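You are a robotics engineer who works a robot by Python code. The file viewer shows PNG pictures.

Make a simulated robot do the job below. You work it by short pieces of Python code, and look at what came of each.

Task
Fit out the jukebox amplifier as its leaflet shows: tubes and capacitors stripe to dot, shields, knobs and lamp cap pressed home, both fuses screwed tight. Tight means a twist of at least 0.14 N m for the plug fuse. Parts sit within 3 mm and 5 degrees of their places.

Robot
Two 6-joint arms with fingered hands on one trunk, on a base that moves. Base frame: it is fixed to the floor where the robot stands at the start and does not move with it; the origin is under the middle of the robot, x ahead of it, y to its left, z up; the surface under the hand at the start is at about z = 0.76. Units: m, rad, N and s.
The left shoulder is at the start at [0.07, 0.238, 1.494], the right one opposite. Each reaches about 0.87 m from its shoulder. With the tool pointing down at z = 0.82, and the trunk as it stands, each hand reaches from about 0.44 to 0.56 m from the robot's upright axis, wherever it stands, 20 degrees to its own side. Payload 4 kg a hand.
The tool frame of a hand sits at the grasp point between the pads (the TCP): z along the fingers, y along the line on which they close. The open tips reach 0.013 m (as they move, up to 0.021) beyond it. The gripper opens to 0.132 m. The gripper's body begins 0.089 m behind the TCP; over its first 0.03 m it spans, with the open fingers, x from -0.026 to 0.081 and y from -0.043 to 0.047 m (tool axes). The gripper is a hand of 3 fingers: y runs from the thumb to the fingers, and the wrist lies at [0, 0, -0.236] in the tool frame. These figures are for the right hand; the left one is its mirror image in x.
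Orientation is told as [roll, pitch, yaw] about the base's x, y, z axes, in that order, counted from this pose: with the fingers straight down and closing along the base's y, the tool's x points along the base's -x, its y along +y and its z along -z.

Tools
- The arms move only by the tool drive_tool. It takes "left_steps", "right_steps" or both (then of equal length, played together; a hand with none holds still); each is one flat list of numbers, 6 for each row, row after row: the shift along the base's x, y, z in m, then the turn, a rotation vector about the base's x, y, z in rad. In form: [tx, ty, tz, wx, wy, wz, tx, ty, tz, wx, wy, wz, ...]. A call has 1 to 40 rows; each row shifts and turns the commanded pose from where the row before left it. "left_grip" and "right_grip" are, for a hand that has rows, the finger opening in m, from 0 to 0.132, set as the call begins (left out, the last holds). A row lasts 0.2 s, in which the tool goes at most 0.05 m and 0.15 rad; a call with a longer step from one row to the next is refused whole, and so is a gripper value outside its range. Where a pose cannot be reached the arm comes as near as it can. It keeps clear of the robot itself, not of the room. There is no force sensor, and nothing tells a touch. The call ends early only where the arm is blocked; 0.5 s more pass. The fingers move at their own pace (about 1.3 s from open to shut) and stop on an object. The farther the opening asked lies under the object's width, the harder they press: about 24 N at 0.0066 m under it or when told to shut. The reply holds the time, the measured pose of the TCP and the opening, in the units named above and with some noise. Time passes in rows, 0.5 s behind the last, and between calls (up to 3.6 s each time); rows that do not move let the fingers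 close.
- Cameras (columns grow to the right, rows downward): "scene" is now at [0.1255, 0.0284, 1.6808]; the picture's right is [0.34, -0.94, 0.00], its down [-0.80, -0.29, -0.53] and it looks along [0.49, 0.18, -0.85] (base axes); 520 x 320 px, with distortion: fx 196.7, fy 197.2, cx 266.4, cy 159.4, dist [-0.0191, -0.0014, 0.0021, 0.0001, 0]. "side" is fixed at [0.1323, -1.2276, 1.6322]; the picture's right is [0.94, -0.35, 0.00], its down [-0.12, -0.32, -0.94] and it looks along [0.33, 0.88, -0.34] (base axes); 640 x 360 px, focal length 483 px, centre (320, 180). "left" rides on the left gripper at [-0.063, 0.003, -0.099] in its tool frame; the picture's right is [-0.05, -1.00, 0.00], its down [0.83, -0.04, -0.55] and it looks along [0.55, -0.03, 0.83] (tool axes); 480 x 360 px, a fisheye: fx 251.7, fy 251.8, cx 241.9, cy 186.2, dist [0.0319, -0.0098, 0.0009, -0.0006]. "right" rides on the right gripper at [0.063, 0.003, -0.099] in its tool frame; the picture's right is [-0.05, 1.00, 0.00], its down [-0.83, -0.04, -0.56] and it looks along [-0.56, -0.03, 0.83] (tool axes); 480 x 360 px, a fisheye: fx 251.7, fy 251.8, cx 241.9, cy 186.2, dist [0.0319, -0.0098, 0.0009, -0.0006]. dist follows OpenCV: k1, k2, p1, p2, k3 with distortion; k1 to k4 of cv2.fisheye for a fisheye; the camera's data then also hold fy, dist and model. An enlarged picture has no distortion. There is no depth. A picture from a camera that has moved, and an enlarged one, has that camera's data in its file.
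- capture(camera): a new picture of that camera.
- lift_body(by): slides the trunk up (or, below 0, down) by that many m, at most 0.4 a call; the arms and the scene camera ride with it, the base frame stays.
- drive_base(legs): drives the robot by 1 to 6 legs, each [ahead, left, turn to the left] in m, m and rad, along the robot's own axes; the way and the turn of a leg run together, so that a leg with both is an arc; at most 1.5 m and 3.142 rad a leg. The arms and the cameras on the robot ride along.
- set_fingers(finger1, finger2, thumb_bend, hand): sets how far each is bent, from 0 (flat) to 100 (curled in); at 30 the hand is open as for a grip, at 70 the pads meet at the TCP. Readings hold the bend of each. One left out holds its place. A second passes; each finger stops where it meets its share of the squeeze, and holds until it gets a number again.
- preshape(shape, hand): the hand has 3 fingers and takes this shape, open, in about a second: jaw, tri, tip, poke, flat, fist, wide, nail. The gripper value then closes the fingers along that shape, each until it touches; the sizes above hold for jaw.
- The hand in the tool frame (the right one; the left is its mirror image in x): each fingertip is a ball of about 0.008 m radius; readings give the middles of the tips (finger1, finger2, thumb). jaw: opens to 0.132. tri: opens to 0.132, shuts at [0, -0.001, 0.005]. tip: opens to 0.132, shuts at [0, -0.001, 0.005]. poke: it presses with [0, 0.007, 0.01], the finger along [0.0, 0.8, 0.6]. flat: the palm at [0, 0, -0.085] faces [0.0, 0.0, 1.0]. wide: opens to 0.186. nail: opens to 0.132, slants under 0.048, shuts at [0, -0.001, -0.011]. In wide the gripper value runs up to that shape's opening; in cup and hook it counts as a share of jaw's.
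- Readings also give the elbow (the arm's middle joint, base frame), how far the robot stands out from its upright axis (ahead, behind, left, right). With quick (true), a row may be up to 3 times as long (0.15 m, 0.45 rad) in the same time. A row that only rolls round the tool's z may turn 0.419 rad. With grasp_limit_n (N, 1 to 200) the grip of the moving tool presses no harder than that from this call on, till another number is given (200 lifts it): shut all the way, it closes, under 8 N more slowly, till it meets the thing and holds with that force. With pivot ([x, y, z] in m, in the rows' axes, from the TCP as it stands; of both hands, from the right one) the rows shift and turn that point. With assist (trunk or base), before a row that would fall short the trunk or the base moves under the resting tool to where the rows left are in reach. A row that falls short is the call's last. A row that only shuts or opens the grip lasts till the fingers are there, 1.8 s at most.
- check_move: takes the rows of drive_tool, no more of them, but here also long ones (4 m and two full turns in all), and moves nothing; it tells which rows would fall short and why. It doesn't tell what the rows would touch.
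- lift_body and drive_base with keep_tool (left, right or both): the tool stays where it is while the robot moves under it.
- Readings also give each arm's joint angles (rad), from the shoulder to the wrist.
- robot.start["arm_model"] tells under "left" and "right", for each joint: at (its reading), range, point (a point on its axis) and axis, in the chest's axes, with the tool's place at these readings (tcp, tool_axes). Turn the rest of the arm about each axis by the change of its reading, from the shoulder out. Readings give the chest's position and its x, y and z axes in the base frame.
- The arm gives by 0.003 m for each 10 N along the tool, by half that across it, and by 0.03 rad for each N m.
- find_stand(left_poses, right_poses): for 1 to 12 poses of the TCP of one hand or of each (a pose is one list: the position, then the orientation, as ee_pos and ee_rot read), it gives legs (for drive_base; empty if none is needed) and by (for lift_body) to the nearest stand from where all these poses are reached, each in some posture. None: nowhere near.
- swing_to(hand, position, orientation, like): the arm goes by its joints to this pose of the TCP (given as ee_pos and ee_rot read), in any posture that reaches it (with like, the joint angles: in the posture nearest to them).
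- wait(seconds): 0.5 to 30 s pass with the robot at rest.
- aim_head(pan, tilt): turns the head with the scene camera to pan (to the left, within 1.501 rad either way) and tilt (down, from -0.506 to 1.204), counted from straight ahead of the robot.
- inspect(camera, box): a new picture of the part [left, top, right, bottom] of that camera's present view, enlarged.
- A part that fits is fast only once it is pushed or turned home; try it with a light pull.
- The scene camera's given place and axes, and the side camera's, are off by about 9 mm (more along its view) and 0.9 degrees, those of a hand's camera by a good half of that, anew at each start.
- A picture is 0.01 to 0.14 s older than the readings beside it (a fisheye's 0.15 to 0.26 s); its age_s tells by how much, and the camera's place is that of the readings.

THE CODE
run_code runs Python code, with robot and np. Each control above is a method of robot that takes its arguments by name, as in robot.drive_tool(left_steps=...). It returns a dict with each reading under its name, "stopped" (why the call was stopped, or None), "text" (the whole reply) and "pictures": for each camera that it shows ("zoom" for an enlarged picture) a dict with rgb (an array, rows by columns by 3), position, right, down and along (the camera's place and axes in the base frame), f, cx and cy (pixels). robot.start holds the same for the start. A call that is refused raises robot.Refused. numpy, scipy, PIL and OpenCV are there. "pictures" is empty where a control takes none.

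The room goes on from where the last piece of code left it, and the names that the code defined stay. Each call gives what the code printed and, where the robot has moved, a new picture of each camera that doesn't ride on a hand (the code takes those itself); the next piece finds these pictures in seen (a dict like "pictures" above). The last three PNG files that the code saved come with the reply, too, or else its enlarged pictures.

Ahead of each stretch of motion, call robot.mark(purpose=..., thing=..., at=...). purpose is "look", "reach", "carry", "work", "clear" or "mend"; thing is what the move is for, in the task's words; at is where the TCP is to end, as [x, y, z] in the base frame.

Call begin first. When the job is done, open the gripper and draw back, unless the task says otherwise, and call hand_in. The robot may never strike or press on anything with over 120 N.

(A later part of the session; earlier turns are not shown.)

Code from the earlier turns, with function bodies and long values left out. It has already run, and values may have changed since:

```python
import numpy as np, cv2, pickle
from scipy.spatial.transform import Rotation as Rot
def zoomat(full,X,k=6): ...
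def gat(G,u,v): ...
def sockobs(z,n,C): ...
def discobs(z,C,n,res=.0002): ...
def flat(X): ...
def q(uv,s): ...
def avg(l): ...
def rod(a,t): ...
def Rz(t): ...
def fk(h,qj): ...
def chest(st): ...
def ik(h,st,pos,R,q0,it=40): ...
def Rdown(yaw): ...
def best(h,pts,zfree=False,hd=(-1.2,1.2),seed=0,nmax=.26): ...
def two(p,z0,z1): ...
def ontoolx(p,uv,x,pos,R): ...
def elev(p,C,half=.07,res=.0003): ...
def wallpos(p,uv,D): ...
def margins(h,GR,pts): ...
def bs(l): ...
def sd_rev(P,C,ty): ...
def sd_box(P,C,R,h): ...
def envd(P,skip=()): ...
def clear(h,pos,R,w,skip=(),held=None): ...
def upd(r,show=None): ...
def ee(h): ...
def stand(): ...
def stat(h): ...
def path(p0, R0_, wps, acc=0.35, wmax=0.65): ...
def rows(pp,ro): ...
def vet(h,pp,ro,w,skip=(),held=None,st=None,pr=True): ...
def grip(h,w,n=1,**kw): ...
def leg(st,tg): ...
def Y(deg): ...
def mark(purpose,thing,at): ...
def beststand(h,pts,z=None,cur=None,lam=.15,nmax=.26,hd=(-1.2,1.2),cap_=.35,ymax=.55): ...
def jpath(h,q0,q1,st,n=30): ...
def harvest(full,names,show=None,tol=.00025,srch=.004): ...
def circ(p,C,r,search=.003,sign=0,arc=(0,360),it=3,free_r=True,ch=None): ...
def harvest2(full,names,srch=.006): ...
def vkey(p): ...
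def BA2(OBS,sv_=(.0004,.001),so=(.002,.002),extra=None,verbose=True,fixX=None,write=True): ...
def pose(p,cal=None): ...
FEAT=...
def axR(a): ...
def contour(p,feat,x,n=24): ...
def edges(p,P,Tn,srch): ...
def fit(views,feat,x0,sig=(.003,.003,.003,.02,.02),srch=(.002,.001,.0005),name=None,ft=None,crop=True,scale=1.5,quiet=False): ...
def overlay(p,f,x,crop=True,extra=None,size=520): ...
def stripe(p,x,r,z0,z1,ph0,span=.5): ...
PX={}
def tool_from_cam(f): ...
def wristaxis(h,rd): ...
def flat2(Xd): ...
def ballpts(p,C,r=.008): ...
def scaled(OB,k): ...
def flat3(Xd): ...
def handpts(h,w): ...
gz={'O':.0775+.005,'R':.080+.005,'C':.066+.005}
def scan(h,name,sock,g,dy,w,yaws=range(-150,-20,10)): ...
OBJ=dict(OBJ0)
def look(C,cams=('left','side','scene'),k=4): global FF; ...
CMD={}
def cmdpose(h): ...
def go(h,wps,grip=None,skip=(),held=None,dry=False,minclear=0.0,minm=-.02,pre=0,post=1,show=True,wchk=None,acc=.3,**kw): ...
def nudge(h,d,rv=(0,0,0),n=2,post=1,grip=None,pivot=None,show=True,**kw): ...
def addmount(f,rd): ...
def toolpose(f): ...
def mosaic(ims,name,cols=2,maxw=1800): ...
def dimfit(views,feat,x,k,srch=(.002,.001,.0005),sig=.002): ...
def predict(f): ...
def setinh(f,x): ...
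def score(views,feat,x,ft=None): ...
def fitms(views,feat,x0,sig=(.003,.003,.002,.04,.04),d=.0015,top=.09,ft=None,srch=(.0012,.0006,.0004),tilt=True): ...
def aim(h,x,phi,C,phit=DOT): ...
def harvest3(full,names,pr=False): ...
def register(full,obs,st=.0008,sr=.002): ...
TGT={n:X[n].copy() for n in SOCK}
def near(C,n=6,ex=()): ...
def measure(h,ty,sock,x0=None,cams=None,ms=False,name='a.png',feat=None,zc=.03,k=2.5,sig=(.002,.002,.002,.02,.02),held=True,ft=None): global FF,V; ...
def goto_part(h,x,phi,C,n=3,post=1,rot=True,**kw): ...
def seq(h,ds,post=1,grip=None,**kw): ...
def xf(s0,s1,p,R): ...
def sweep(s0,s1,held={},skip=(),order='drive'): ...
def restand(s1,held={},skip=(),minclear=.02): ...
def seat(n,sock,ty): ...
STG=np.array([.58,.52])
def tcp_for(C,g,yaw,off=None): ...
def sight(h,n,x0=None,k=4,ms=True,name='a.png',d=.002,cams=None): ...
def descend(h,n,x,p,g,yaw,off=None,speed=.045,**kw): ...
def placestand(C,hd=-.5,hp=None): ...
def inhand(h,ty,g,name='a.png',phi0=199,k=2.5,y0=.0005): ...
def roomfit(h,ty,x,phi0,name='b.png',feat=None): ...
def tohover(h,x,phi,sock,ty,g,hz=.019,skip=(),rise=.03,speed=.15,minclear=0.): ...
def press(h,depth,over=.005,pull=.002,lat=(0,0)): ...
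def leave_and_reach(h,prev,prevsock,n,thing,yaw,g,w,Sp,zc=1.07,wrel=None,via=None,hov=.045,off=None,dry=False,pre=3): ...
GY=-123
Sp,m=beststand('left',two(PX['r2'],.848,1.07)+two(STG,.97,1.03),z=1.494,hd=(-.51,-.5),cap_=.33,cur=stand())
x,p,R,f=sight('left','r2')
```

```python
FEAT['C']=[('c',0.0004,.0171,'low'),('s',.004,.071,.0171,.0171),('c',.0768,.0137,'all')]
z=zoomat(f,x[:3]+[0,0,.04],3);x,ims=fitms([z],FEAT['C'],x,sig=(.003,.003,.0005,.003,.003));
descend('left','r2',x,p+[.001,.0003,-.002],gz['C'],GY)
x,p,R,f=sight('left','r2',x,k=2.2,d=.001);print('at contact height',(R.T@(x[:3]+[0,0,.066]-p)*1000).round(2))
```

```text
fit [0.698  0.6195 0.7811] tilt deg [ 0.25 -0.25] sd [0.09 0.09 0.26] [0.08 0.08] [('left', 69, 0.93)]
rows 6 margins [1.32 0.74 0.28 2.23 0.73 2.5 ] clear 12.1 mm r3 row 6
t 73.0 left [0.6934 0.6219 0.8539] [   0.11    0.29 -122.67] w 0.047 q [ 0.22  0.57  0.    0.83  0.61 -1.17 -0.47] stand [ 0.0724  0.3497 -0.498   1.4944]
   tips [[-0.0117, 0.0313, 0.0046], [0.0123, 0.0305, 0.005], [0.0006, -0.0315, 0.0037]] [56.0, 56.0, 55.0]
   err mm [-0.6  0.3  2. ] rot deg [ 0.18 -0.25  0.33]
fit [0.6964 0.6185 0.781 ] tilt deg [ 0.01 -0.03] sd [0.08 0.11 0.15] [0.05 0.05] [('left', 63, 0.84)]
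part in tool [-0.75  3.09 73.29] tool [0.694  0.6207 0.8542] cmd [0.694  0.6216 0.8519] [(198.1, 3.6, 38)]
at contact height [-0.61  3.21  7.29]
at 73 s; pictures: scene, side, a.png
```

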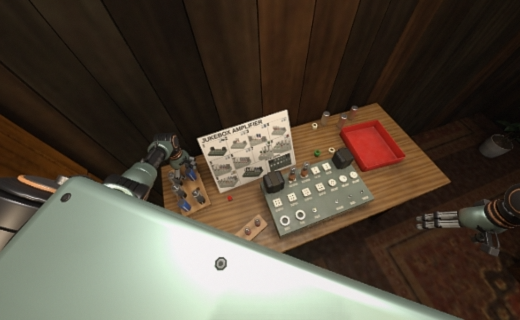

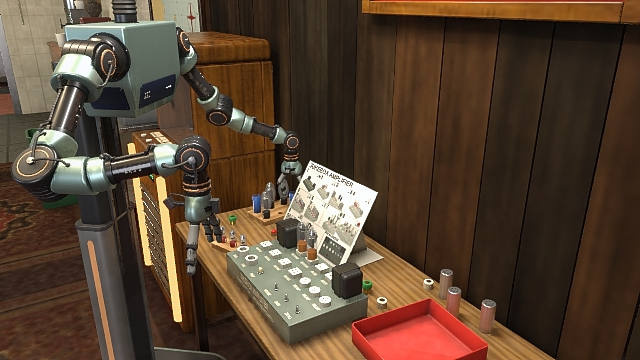

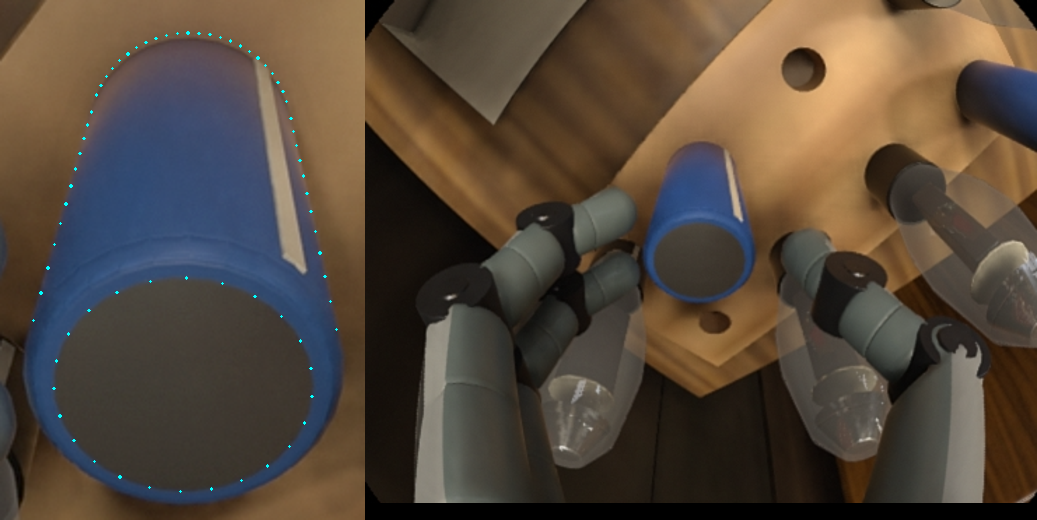

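```python
nudge('left',R@[-.0008,.001,0]+[0,0,-.003],n=1,post=0)
grip('left',0.0)
mark('carry','first capacitor',TGT['C1']+[0,0,.071])
p0=CMD['left'][0];zc=1.02
r=go('left',[(p0+[0,0,.02],None,.04),(np.r_[p0[:2],1.0],None,.14,.02),(np.r_[STG,zc],Y(GY-4),.18)],skip=('r2','rack','table'),held=('C',.071),post=0)
Sq=placestand(TGT['C1']);restand(Sq,held={'left':('C',.071)},skip=('r2',),minclear=.015)
x,phi=inhand('left','C',.071,phi0=194,k=2.2,y0=.002)
x2,st=roomfit('left','C',x,193)
```

```text
t 73.6 left [0.6959 0.6199 0.8491] [   0.11    0.29 -122.67] w 0.047 q [ 0.24  0.56  0.    0.8   0.6  -1.15 -0.48] stand [ 0.0724  0.3497 -0.498   1.4944]
   tips [[-0.0117, 0.0313, 0.0046], [0.0123, 0.0305, 0.005], [0.0006, -0.0315, 0.0037]] [56.0, 56.0, 55.0]
   moved mm [ 2.5 -2.  -4.8] asked [ 0.4 -1.2 -3. ] err [ 1.5 -0.5  0.2] rot [ 0.18 -0.25  0.33]
t 74.9 left [0.6958 0.6204 0.8493] [   0.11    0.29 -122.67] w 0.0268 q [ 0.24  0.56  0.    0.8   0.6  -1.15 -0.48] stand [ 0.0724  0.3497 -0.498   1.4943]
   tips [[-0.012, 0.0191, 0.0055], [0.0122, 0.0206, 0.005], [-0.0001, -0.023, 0.0036]] [63.0, 62.0, 61.0]
rows 14 margins [0.96 0.52 0.26 2.03 0.34 2.5 ] clear 13.5 mm r3 row 0
t 78.1 left [0.5786 0.5214 1.0215] [   0.23    0.29 -126.57] w 0.0274 q [-0.23  0.76  0.    1.97  0.73 -1.63  0.13] stand [ 0.0724  0.3497 -0.498   1.4944]
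   tips [[-0.012, 0.0191, 0.0055], [0.0122, 0.0206, 0.005], [-0.0003, -0.0232, 0.0033]] [63.0, 62.0, 61.0]
   err mm [-1.4  1.4  1.5] rot deg [ 0.09 -0.36  0.43]
  sweep left 9 mm iR1
  sweep right 285 mm chassis
Traceback (most recent call last):
  File "code67", line 7, in <module>
    Sq=placestand(TGT['C1']);restand(Sq,held={'left':('C',.071)},skip=('r2',),minclear=.015)
                             ~~~~~~~^^^^^^^^^^^^^^^^^^^^^^^^^^^^^^^^^^^^^^^^^^^^^^^^^^^^^^^^
  File "code54", line 15, in restand
    s0=stand();dzz=s1[3]-s0[3];assert sweep(s0,s1,held,skip,'drive' if dzz<0 else 'lift')>minclear
                                      ^^^^^^^^^^^^^^^^^^^^^^^^^^^^^^^^^^^^^^^^^^^^^^^^^^^^^^^^^^^^
AssertionError
at 78 s; pictures: scene, side
```

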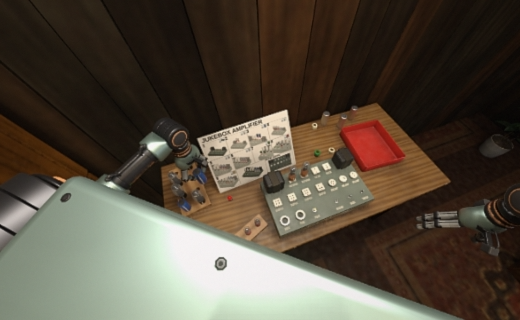

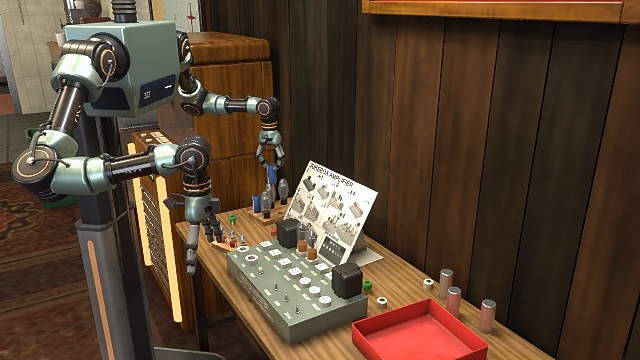

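```python
Sq=placestand(TGT['C1'],hp=np.array([.475,.42,0]));print(ARM['left'].solve(Sq,two(TGT['C1'],.912,1.02),Y(-130))[1])
restand(Sq,held={'left':('C',.071)},skip=('r2',),minclear=.02)
x,phi=inhand('left','C',.071,phi0=194,k=2.2,y0=.002)
x2,st=roomfit('left','C',x,193)
```

```text
[[1.3926 0.7931 0.7611 2.4776 0.5605]
 [1.3686 0.8405 0.999  2.356  0.2662]]
  sweep left 24 mm tr1
  sweep right 285 mm chassis
stand [-0.0171 -0.1327 -0.5     1.4927] wanted [-0.0162 -0.1229 -0.5     1.494 ]
t 81.6 left [0.4885 0.0426 1.0201] [   0.17    0.17 -126.68] w 0.0274 q [-0.23  0.76  0.    1.96  0.73 -1.63  0.13] stand [-0.0171 -0.1327 -0.5     1.4927]
   tips [[-0.012, 0.0191, 0.0055], [0.0122, 0.0206, 0.005], [-0.0003, -0.0232, 0.0033]] [63.0, 62.0, 61.0]
t 81.6 right [ 0.1304 -0.6919  1.0892] [  0.17   0.   -28.93] w 0.132 q [-0.05  0.88  0.    1.93  0.9  -1.75 -1.29] stand [-0.0171 -0.1327 -0.5     1.4927]
   tips [[0.0114, 0.0746, 0.0054], [-0.0122, 0.0745, 0.005], [0.0001, -0.0752, 0.0045]] [30.0, 30.0, 30.0]
fit [0.4894 0.0418 0.9516] tilt deg [ 0.05 -0.45] sd [0.11 0.15 0.24] [0.12 0.11] [('left', 59, 0.92)]
fit [0.4894 0.0417 0.9517] tilt deg [ 0.01 -0.5 ] sd [0.11 0.15 0.24] [0.12 0.11] [('left', 61, 0.84)]
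in hand [ 0.65  0.72 68.7 ] [-0.06 -0.2 ]
stripe (193.9, 3.4, 32)
fit [0.4901 0.0423 0.9516] tilt deg [-0.27 -0.82] sd [0.16 0.18 0.15] [0.17 0.17] [('side', 62, 0.53), ('scene', 61, 0.9)]
room [ 0.4901  0.0423  0.9516 -0.0046 -0.0143] [(193.7, 4.1, 56), (196.0, 3.5, 60)]
at 82 s; pictures: scene, side, a.png, b.png
```

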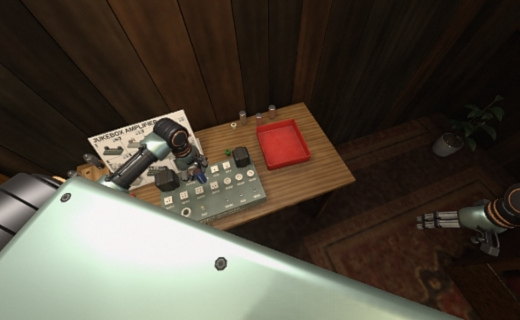

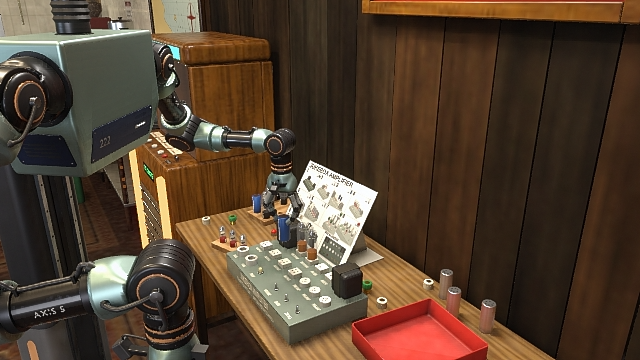

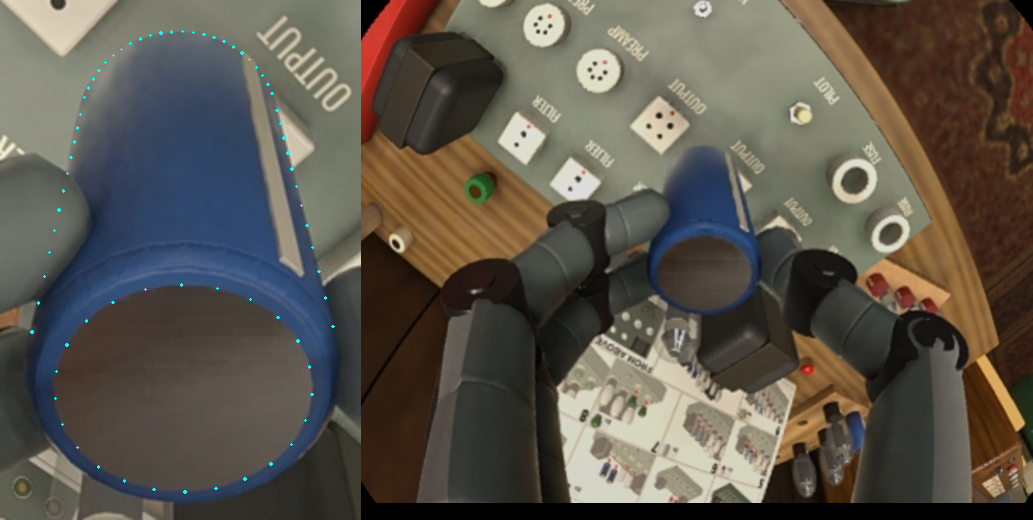

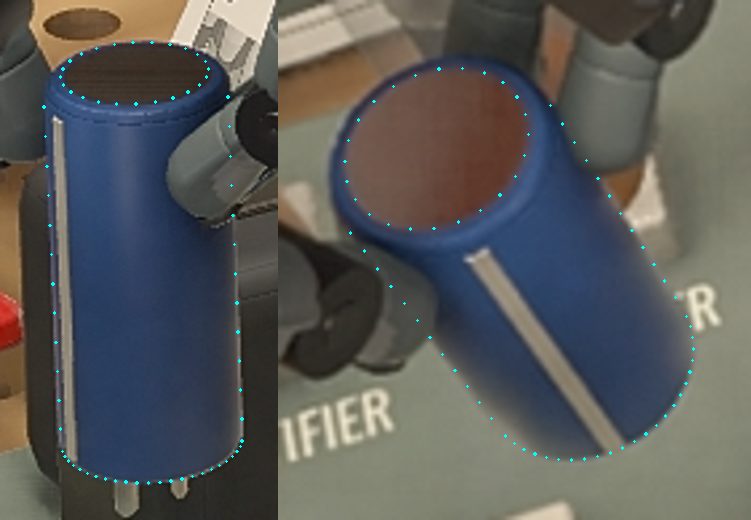

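```python
tohover('left',(x+x2)/2,195,'C1','C',.069,hz=.017,skip=('r2',))
x,phi=measure('left','C','C1',ms=True,k=2.2)
```

```text
rows 11 margins [0.93 0.6  0.56 2.13 0.32 2.64] clear 15.5 mm iR2 row 11
t 84.7 left [0.6014 0.0185 0.9323] [  -0.46   -0.29 -131.09] w 0.027 q [ 0.22  0.44  0.    1.26  0.44 -1.51 -0.35] stand [-0.0171 -0.1328 -0.5     1.4928]
   tips [[-0.012, 0.0191, 0.0055], [0.0122, 0.0206, 0.005], [-0.0003, -0.0232, 0.0033]] [63.0, 62.0, 61.0]
   err mm [ 0.  -0.  -0.7] rot deg [-0.09 -0.11  0.34]
 reg scene 12 [ 0.2  -0.09  0.05 -0.09 -0.33 -0.07] rms 0.25
 reg left 10 [ 1.2   0.6  -0.33 -0.54 -1.32 -0.79] rms 0.20
fit [0.6024 0.0178 0.8637] tilt deg [-0.04  0.4 ] sd [0.09 0.11 0.12] [0.09 0.09] [('left', 67, 0.85), ('side', 62, 0.69), ('scene', 64, 0.7)]
in hand [ 0.86  0.55 68.83] [-0.04 -0.1 ]
OFF mm [ 0.39 -0.13 17.34] tilt [-0.04  0.4 ] stripe 190.26666666666665 [(189.9, 3.6, 33), (190.1, 4.0, 71), (190.8, 3.6, 67)]
at 85 s; pictures: scene, side, a.png
```

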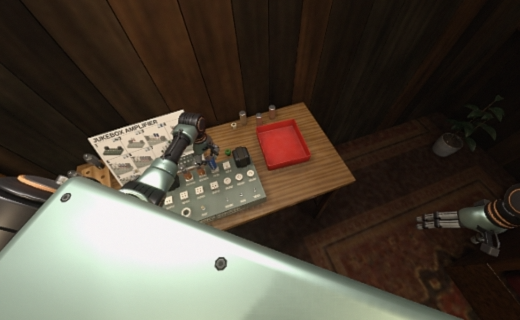

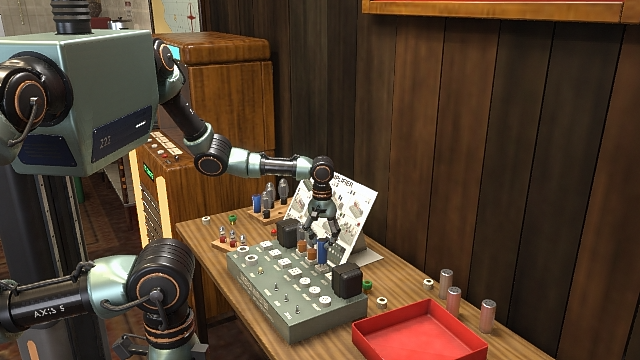

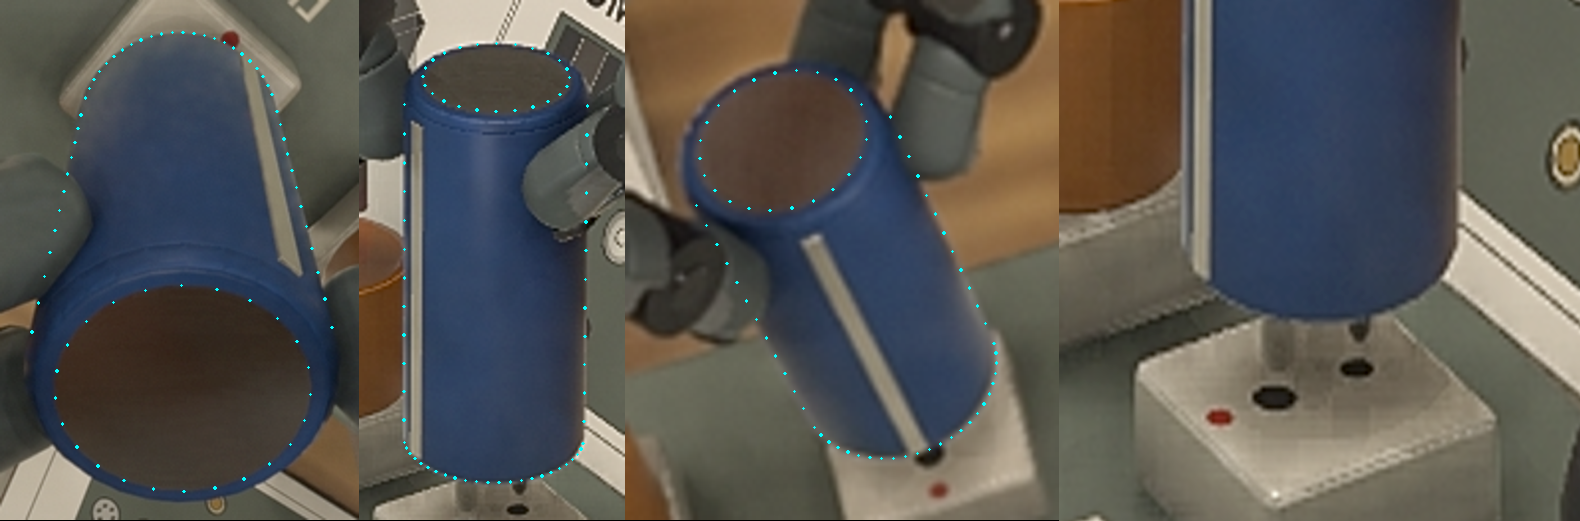

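```python
nudge('left',[-.0006,.0001,-.0085],n=4)
x,phi=measure('left','C','C1',x0=np.r_[TGT['C1']+[0,0,.009]],ms=True,k=2.2)
```

```text
t 85.8 left [0.6019 0.0185 0.9255] [  -0.29   -0.34 -131.15] w 0.0272 q [ 0.22  0.44  0.    1.23  0.43 -1.49 -0.36] stand [-0.0171 -0.1328 -0.5     1.4928]
   tips [[-0.012, 0.0191, 0.0055], [0.0122, 0.0206, 0.005], [-0.0003, -0.0232, 0.0033]] [64.0, 62.0, 61.0]
   moved mm [ 0.5  0.  -6.8] asked [-0.6  0.1 -8.5] err [ 1.1 -0.1  1. ] rot [-0.25 -0.2   0.28]
 reg scene 12 [ 0.2  -0.08  0.1  -0.09 -0.37 -0.05] rms 0.29
 reg left 10 [ 0.53  0.63  0.29 -1.05 -0.92  0.15] rms 0.21
fit [0.6022 0.0186 0.8571] tilt deg [-0.84  0.76] sd [0.09 0.12 0.12] [0.1  0.09] [('left', 56, 0.84), ('side', 61, 0.74), ('scene', 62, 0.66)]
in hand [ 0.05  0.61 69.21] [ 0.86 -0.25]
OFF mm [ 0.18  0.58 10.75] tilt [-0.84  0.76] stripe 190.66666666666666 [(190.1, 3.5, 37), (189.9, 3.9, 51), (192.0, 3.6, 70)]
at 86 s; pictures: scene, side, a.png
```

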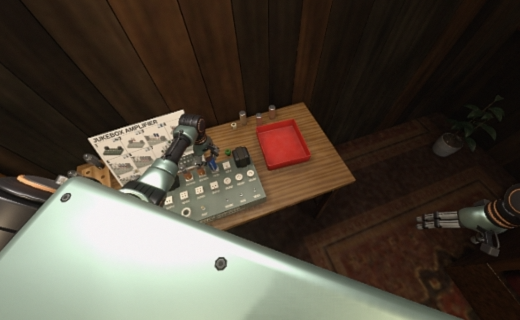

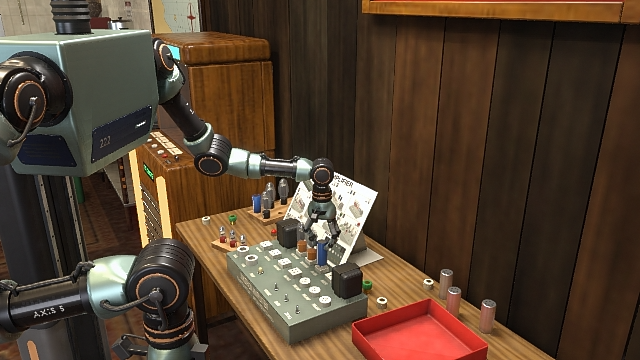

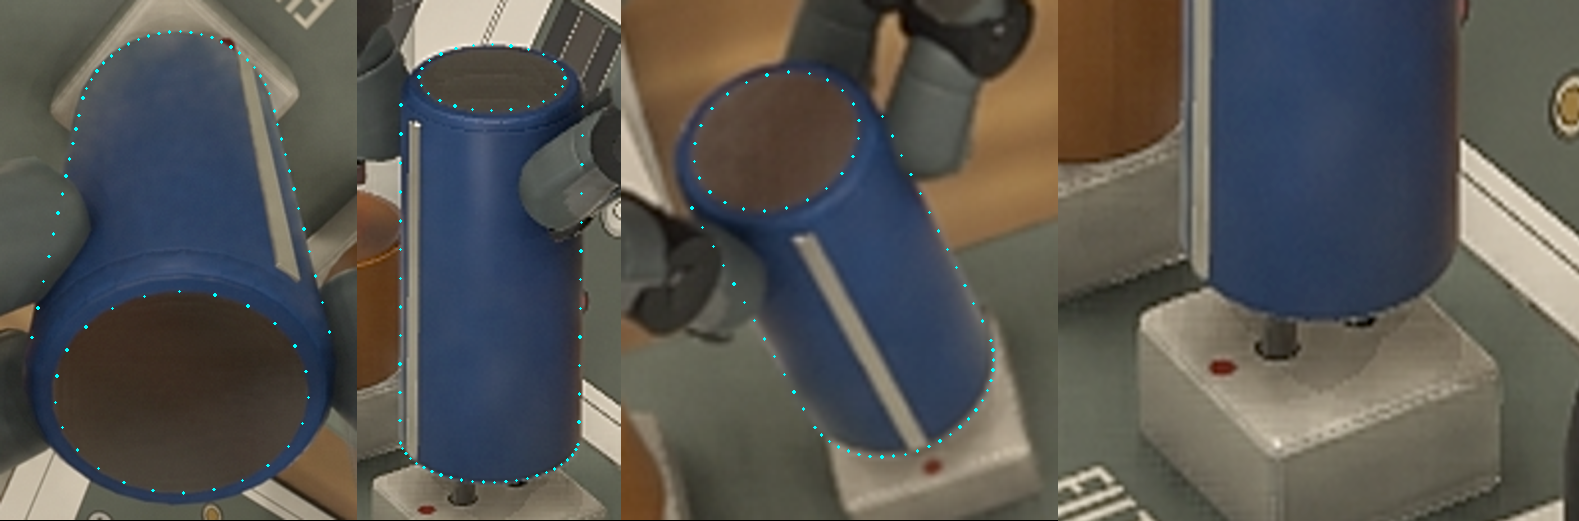

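```python
mark('work','first capacitor',CMD['left'][0]-[0,0,.010])
seq('left',[((-.0008,-.0012,-.003),2),((0,0,-.0115),4),((0,0,0),2),((0,0,.0075),2)])
x,phi=measure('left','C','C1',x0=np.r_[TGT['C1']],ms=True,k=2.2)
```

```text
t 88.2 left [0.6013 0.0161 0.9155] [  -0.52   -0.29 -131.15] w 0.0273 q [ 0.22  0.42  0.    1.2   0.42 -1.47 -0.37] stand [-0.017  -0.1328 -0.5     1.4943]
   tips [[-0.012, 0.0191, 0.0055], [0.0122, 0.0206, 0.005], [-0.0003, -0.0232, 0.0033]] [64.0, 63.0, 61.0]
   moved mm [ -0.6  -2.4 -10. ] err [ 1.3 -1.3 -2. ] rot [-0.05 -0.07  0.28]
 reg scene 12 [ 0.2  -0.12  0.04 -0.14 -0.32 -0.1 ] rms 0.26
 reg left 10 [ 0.51  0.27  0.29 -0.25 -0.69 -0.51] rms 0.22
fit [0.6021 0.0178 0.847 ] tilt deg [ 0.88 -0.33] sd [0.09 0.1  0.12] [0.09 0.09] [('left', 66, 0.86), ('side', 62, 0.71), ('scene', 61, 0.62)]
in hand [ 1.98  0.71 68.3 ] [-1.26 -0.21]
OFF mm [ 0.09 -0.18  0.64] tilt [ 0.88 -0.33] stripe 189.0666666666667 [(188.7, 3.5, 34), (188.5, 4.2, 53), (190.0, 3.6, 64)]
at 88 s; pictures: scene, side, a.png
```

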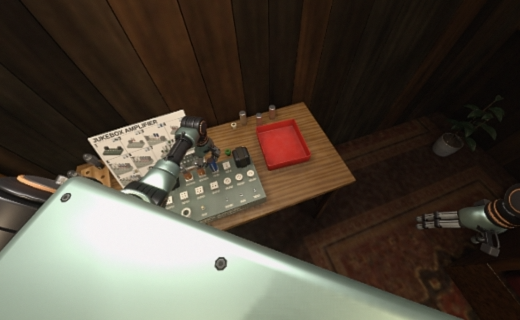

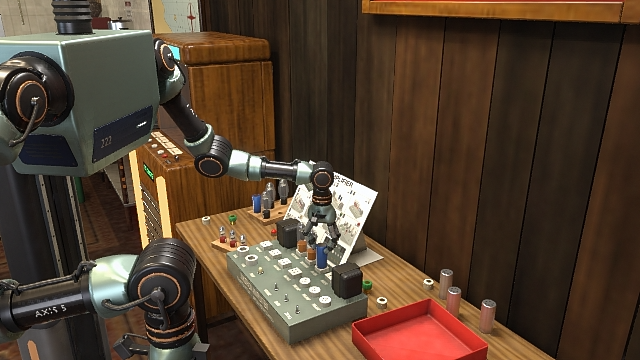

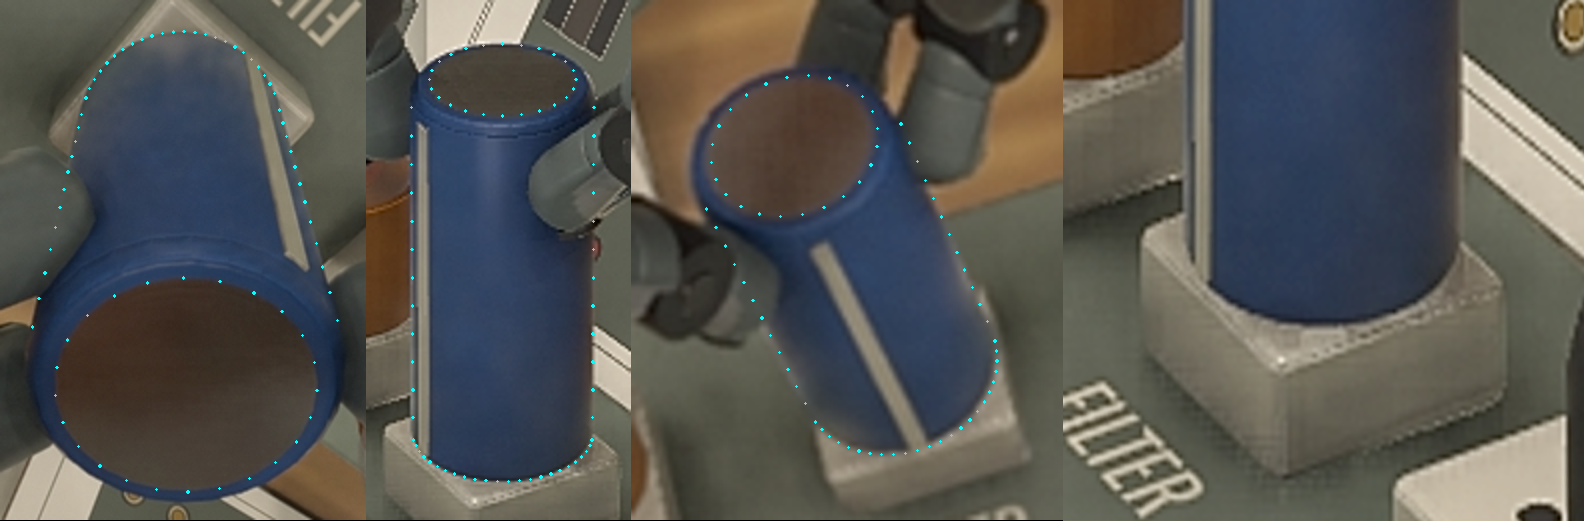

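```python
seat('r2','C1','C');GY=-118
for hp in [(.42,.44),(.42,.48),(.40,.5),(.44,.46),(.42,.52),(.44,.5)]:
    s_=placestand(PX['l0'][:3],hp=np.r_[hp,0]);print(hp,s_,ARM['left'].solve(s_,two(PX['l0'],.848,1.06),Y(GY))[1].min(1))
HP=np.array([.42,.50,0]);Sp=placestand(PX['l0'][:3],hp=HP)
leave_and_reach('left','first capacitor','C1','l0','second capacitor',GY,gz['C'],.045,Sp,zc=1.02,hov=.038)
x,p,R,f=sight('left','l0',OBJ['l0'][1]+[0,0,.0012],k=3)
```

```text
(0.42, 0.44) [-0.0387  0.4581 -0.5     1.494 ] [0.6332 0.2708]
(0.42, 0.48) [-0.0579  0.423  -0.5     1.494 ] [0.4822 0.3483]
(0.4, 0.5) [-0.05    0.3958 -0.5     1.494 ] [0.5128 0.3547]
(0.44, 0.46) [-0.0659  0.4501 -0.5     1.494 ] [0.4384 0.2674]
(0.42, 0.52) [-0.0771  0.3878 -0.5     1.494 ] [0.3087 0.4099]
(0.44, 0.5) [-0.0851  0.415  -0.5     1.494 ] [0.2792 0.3294]
rows 9 margins [1.16 0.53 0.79 2.04 0.3  2.63] clear 12.5 mm iR2 row 0
t 91.9 left [0.5891 0.107  1.0203] [   0.17    0.06 -117.57] w 0.045 q [ 0.    0.83  0.    1.56  0.83 -1.56  0.02] stand [-0.0171 -0.1328 -0.5     1.4935]
   tips [[-0.0122, 0.0295, 0.0047], [0.0119, 0.0303, 0.0049], [0.0, -0.0313, 0.0045]] [56.0, 57.0, 56.0]
   err mm [-0.3  1.7  0. ] rot deg [-0.03 -0.18  0.43]
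  sweep left 59 mm iR2
  sweep right 317 mm table
stand [-0.0709  0.4012 -0.484   1.4925] wanted [-0.0675  0.4054 -0.5     1.494 ]
t 94.8 left [0.5323 0.6491 1.0208] [   0.34   -0.06 -116.71] w 0.045 q [ 0.01  0.83  0.    1.56  0.83 -1.57  0.02] stand [-0.0709  0.4012 -0.484   1.4925]
   tips [[-0.0122, 0.0295, 0.0047], [0.0119, 0.0303, 0.0049], [0.0, -0.0313, 0.0045]] [56.0, 57.0, 56.0]
t 94.8 right [ 0.0836 -0.154   1.0912] [ -0.11  -0.11 -28.07] w 0.132 q [-0.05  0.88  0.    1.93  0.9  -1.75 -1.29] stand [-0.0709  0.4012 -0.484   1.4925]
   tips [[0.0114, 0.0746, 0.0054], [-0.0122, 0.0745, 0.005], [0.0001, -0.0752, 0.0045]] [30.0, 30.0, 30.0]
rows 7 margins [1.17 0.54 0.64 2.05 0.42 2.74] clear 16.9 mm r0 row 7
t 96.7 left [0.5394 0.6445 0.8857] [   0.17    0.   -117.69] w 0.045 q [ 0.15  0.56  0.    1.08  0.58 -1.3  -0.26] stand [-0.0709  0.4012 -0.484   1.4941]
   tips [[-0.0122, 0.0295, 0.0047], [0.0119, 0.0303, 0.0049], [0.0, -0.0313, 0.0045]] [56.0, 57.0, 56.0]
   err mm [ 0.5  1.  -2.8] rot deg [-0.08 -0.15  0.31]
fit [0.5424 0.6434 0.7806] tilt deg [ 0.02 -0.01] sd [0.09 0.08 0.18] [0.05 0.05] [('left', 56, 0.75)]
part in tool [  0.06   2.04 105.86] tool [0.5404 0.6445 0.8865] cmd [0.5389 0.6435 0.8885] [(192.1, 5.0, 37)]
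at 97 s; pictures: scene, side, a.png
```

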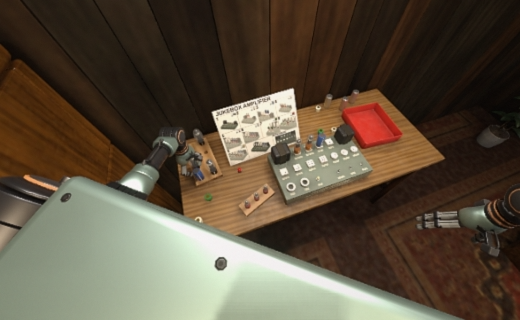

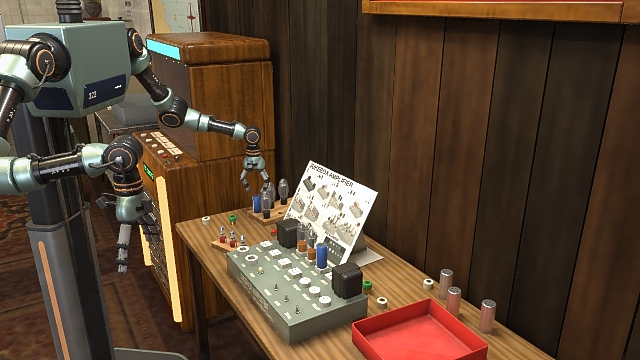

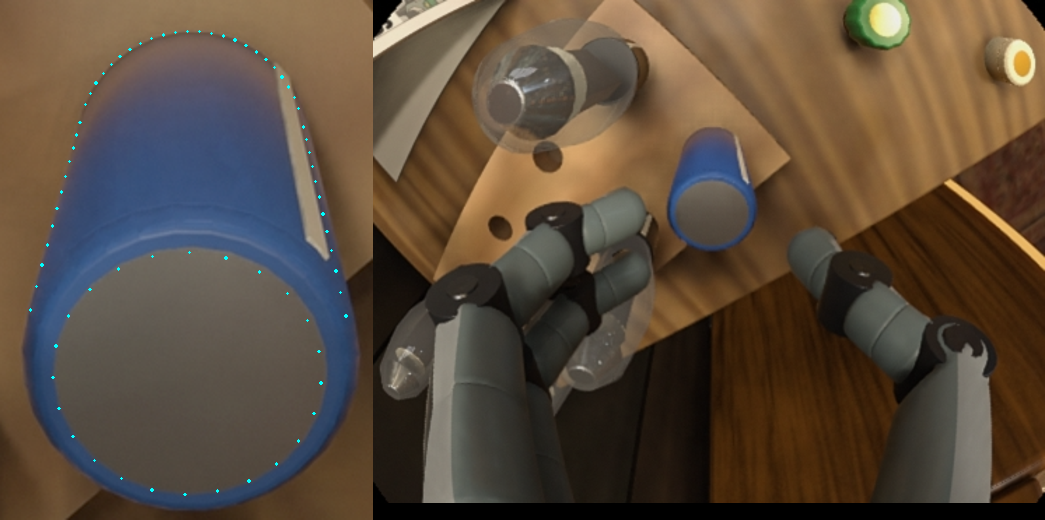

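```python
GOFF=(.0003,.0013)
descend('left','l0',x,(p+CMD['left'][0])/2,.0695,GY)
x,p,R,f=sight('left','l0',x,k=2.2,d=.001);print('at contact height',(R.T@(x[:3]+[0,0,.066]-p)*1000).round(2))
```

```text
rows 5 margins [1.31 0.8  0.37 2.3  0.69 2.66] clear 8.5 mm r0 row 5
t 98.2 left [0.5412 0.6442 0.8496] [   0.29    0.   -117.69] w 0.045 q [ 0.23  0.51  0.    0.88  0.54 -1.19 -0.34] stand [-0.0709  0.4012 -0.484   1.4941]
   tips [[-0.0122, 0.0295, 0.0047], [0.0119, 0.0303, 0.0049], [0.0, -0.0313, 0.0045]] [56.0, 57.0, 56.0]
   err mm [ 0.8  0.9 -1.5] rot deg [-0.13 -0.25  0.31]
fit [0.5419 0.6427 0.7805] tilt deg [-0.    0.01] sd [0.09 0.09 0.19] [0.05 0.05] [('left', 52, 0.85)]
part in tool [-0.92  0.71 69.33] tool [0.5415 0.6441 0.8498] cmd [0.5404 0.6433 0.8511] [(191.1, 5.5, 42)]
at contact height [-1.02  0.94  3.33]
at 98 s; pictures: scene, side, a.png
```

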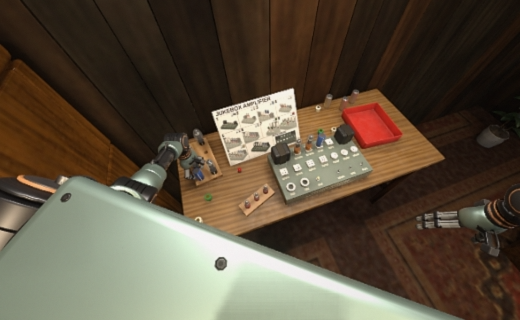

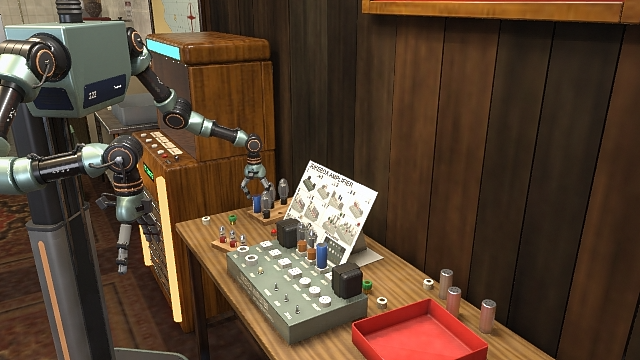

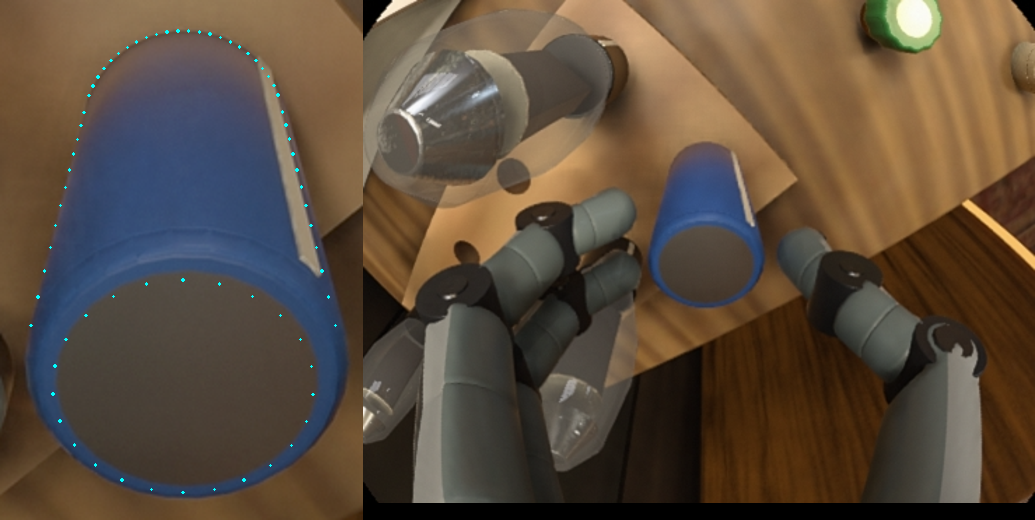

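```python
grip('left',0.0)
mark('carry','second capacitor',TGT['C2']+[0,0,.069])
p0=CMD['left'][0];zc=1.06
r=go('left',[(p0+[0,0,.02],None,.04),(np.r_[p0[:2],.92],None,.15),(np.r_[p0[:2],zc],Y(GY-5),.18)],skip=('l0','rack','table'),held=('C',.069),post=0)
Sq=placestand(TGT['C2'],hd=stand()[2],hp=np.array([.44,.48,0]));restand(Sq,held={'left':('C',.069)},skip=('l0',),minclear=.018)
x,phi=inhand('left','C',.068,phi0=194,k=2.2,y0=.001)
x2,st=roomfit('left','C',x,193)
```

```text
t 99.7 left [0.541  0.6445 0.8492] [   0.17    0.06 -117.69] w 0.028 q [ 0.23  0.51  0.    0.88  0.54 -1.19 -0.34] stand [-0.0709  0.4012 -0.484   1.494 ]
   tips [[-0.0125, 0.0201, 0.0046], [0.0118, 0.0187, 0.0056], [-0.0003, -0.0218, 0.003]] [62.0, 63.0, 61.0]
rows 11 margins [1.21 0.48 0.38 1.99 0.36 2.66] clear 10.1 mm l1 row 0
t 102.3 left [0.5416 0.6428 1.0583] [   0.23    0.   -122.56] w 0.0282 q [ 0.04  0.89  0.    1.61  0.89 -1.63 -0.05] stand [-0.0709  0.4012 -0.484   1.494 ]
   tips [[-0.0125, 0.0201, 0.0046], [0.0118, 0.0187, 0.0056], [-0.0003, -0.0218, 0.003]] [63.0, 63.0, 61.0]
   err mm [ 1.2 -0.5 -1.7] rot deg [-0.12 -0.19  0.44]
  sweep left 29 mm iR2
  sweep right 317 mm table
stand [ 0.0025 -0.2717 -0.478   1.4922] wanted [ 0.0004 -0.2611 -0.484   1.494 ]
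t 106.6 left [ 0.6143 -0.0237  1.0588] [   0.23   -0.06 -121.87] w 0.0282 q [ 0.04  0.89  0.    1.61  0.89 -1.63 -0.05] stand [ 0.0025 -0.2717 -0.478   1.4922]
   tips [[-0.0125, 0.0201, 0.0046], [0.0118, 0.0187, 0.0056], [-0.0003, -0.0218, 0.003]] [63.0, 63.0, 61.0]
t 106.6 right [ 0.1658 -0.8292  1.0894] [  0.06   0.   -27.62] w 0.132 q [-0.05  0.88  0.    1.93  0.9  -1.75 -1.29] stand [ 0.0025 -0.2717 -0.478   1.4922]
   tips [[0.0114, 0.0746, 0.0054], [-0.0122, 0.0745, 0.005], [0.0001, -0.0752, 0.0045]] [30.0, 30.0, 30.0]
fit [ 0.6132 -0.0254  0.9925] tilt deg [ 1.39 -0.06] sd [0.09 0.1  0.29] [0.16 0.12] [('left', 55, 0.87)]
fit [ 0.6134 -0.0249  0.9903] tilt deg [ 1.54 -0.13] sd [0.1  0.11 0.23] [0.11 0.1 ] [('left', 67, 0.93)]
in hand [-0.75 -0.19 68.57] [-1.35  0.76]
stripe (170.2, 2.9, 56)
fit [ 0.6151 -0.0229  0.9888] tilt deg [ 1.61 -0.36] sd [0.16 0.18 0.13] [0.16 0.17] [('side', 66, 0.73), ('scene', 65, 0.88)]
room [ 0.6151 -0.0229  0.9888  0.028  -0.0064] [(194.2, 3.7, 78), (195.3, 3.4, 70)]
at 107 s; pictures: scene, side, a.png, b.png
```

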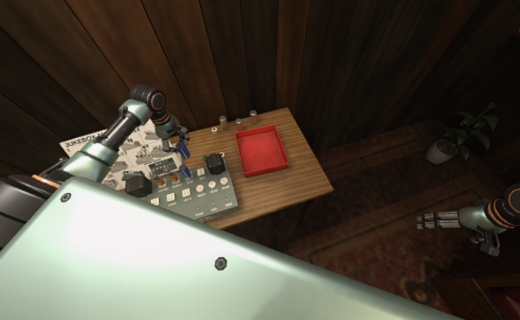

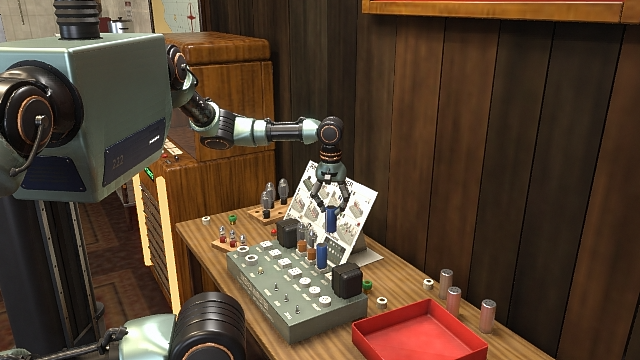

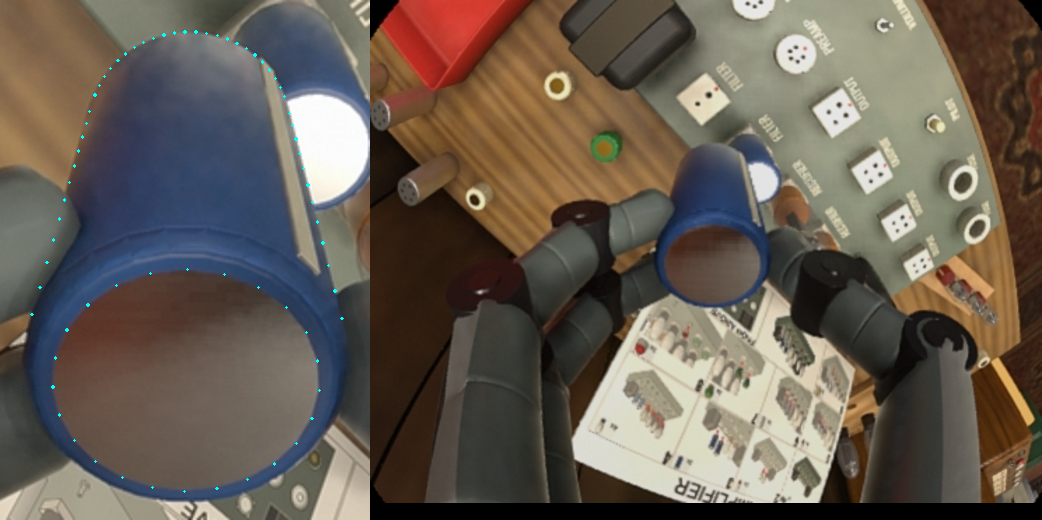

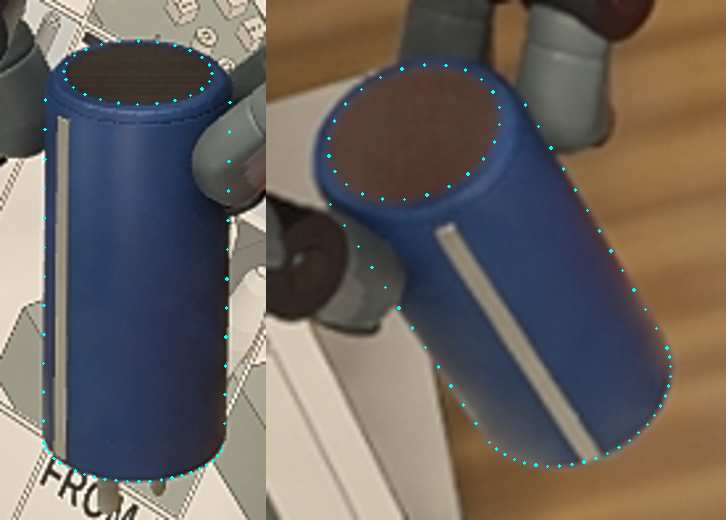

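```python
tohover('left',np.r_[x2[:3],(x[3:]+x2[3:])/2],194.8,'C2','C',.069,hz=.018,skip=('l0',),rise=.07)
x,phi=measure('left','C','C2',ms=True,k=2.2)
```

```text
rows 13 margins [1.21 0.48 0.9  1.99 0.36 2.66] clear 19.5 mm iC1 row 13
t 109.6 left [ 0.6129 -0.0398  0.9332] [   0.8    -1.49 -125.82] w 0.0277 q [ 0.11  0.61  0.    1.27  0.65 -1.43 -0.32] stand [ 0.0025 -0.2717 -0.478   1.4937]
   tips [[-0.0122, 0.0192, 0.0048], [0.0118, 0.0187, 0.0056], [-0.0003, -0.0218, 0.003]] [63.0, 63.0, 61.0]
   err mm [-0.3 -0.2 -1.1] rot deg [-0.12 -0.11  0.97]
 reg scene 12 [ 0.21 -0.1   0.18 -0.09 -0.49  0.04] rms 0.37
 reg left 10 [ 0.51  0.47 -0.01 -0.51 -0.62 -1.55] rms 0.18
fit [ 0.6119 -0.0418  0.8651] tilt deg [-0.61  0.52] sd [0.11 0.09 0.15] [0.09 0.1 ] [('left', 64, 0.86), ('side', 50, 0.64), ('scene', 61, 0.8)]
in hand [-1.28 -0.37 68.8 ] [-0.75  0.93]
OFF mm [-1.24 -0.77 18.68] tilt [-0.61  0.52] stripe 190.1 [(188.0, 3.6, 36), (190.8, 3.7, 66), (191.5, 3.7, 66)]
at 110 s; pictures: scene, side, a.png
```

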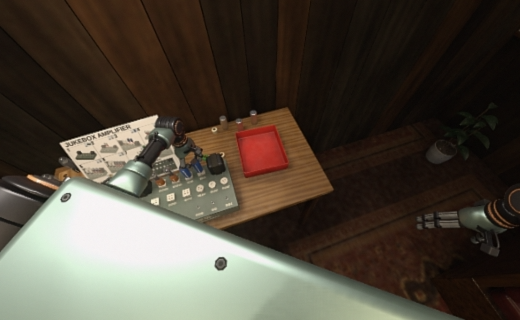

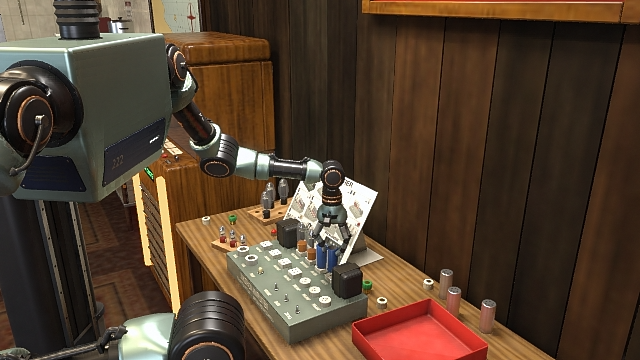

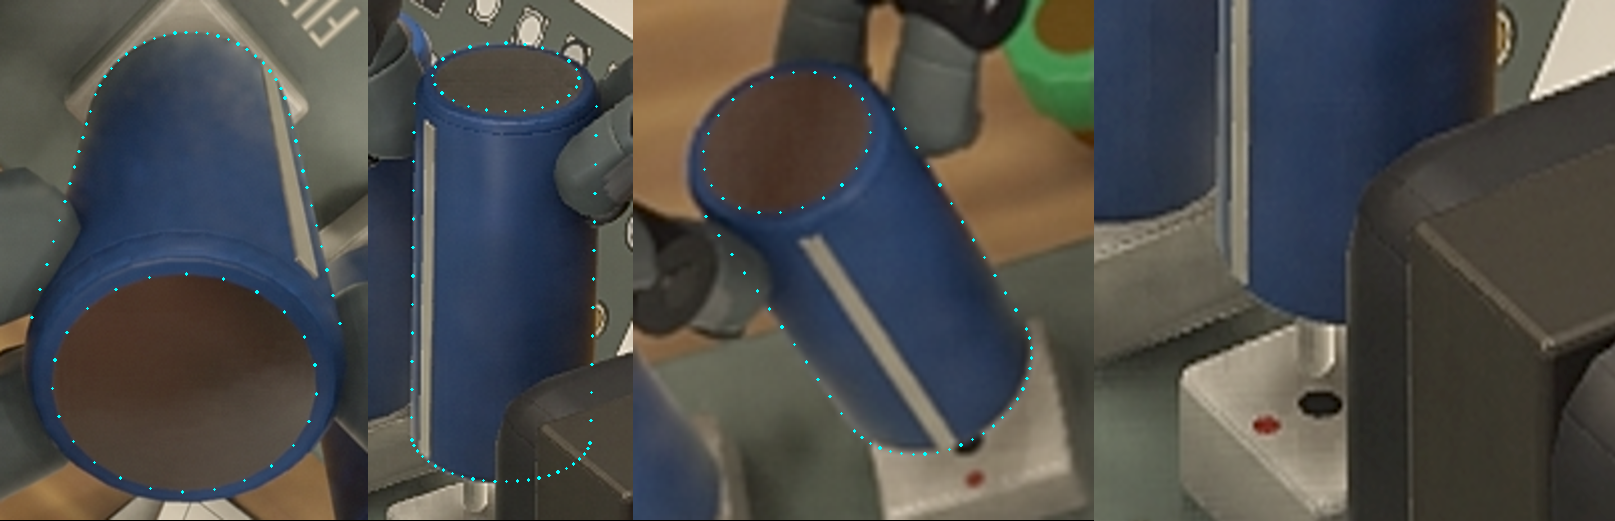

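```python
def enter(h,x,phi,sock,z1,z2,gain=1.,rot=True,bias=(0,0)):
    C=TGT[sock].copy();C[:2]=x[:2]+gain*(C[:2]-x[:2])+bias
    p,R=aim(h,x if rot else np.r_[x[:3],0,0],phi if rot else None,C+[0,0,z1]);p0,R0_=CMD[h]
    return seq(h,[(np.r_[p-p0,Rot.from_matrix(R@R0_.T).as_rotvec()],2),((0,0,z2-z1),max(1,int(round((z1-z2)/.002))))])
enter('left',x,None,'C2',.016,.010,gain=.8)
x,phi=measure('left','C','C2',x0=np.r_[TGT['C2']+[0,0,.0105]],ms=True,k=2.2)
```

```text
t 111.1 left [ 0.6122 -0.0397  0.9273] [   1.09   -0.86 -125.88] w 0.0277 q [ 0.11  0.6   0.    1.26  0.62 -1.41 -0.33] stand [ 0.0025 -0.2717 -0.478   1.4937]
   tips [[-0.0122, 0.0192, 0.0048], [0.0118, 0.0187, 0.0056], [-0.0003, -0.0218, 0.003]] [63.0, 63.0, 61.0]
   moved mm [-0.7  0.1 -5.9] err [-1.3  0.   1.7] rot [-0.4  -0.2   0.91]
 reg scene 12 [ 0.21 -0.13  0.18 -0.13 -0.5   0.03] rms 0.40
 reg left 10 [ 0.57 -0.03 -0.25 -0.47 -0.64  1.15] rms 0.14
fit [ 0.6126 -0.0411  0.858 ] tilt deg [ 0.26 -0.36] sd [0.11 0.1  0.14] [0.09 0.09] [('left', 63, 0.86), ('side', 43, 0.67), ('scene', 67, 0.66)]
in hand [-0.73 -0.33 68.66] [-1.26  0.9 ]
OFF mm [-0.57 -0.12 11.59] tilt [ 0.26 -0.36] stripe 189.16666666666666 [(188.5, 3.5, 37), (189.0, 3.3, 79), (190.0, 3.7, 67)]
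at 111 s; pictures: scene, side, a.png
```

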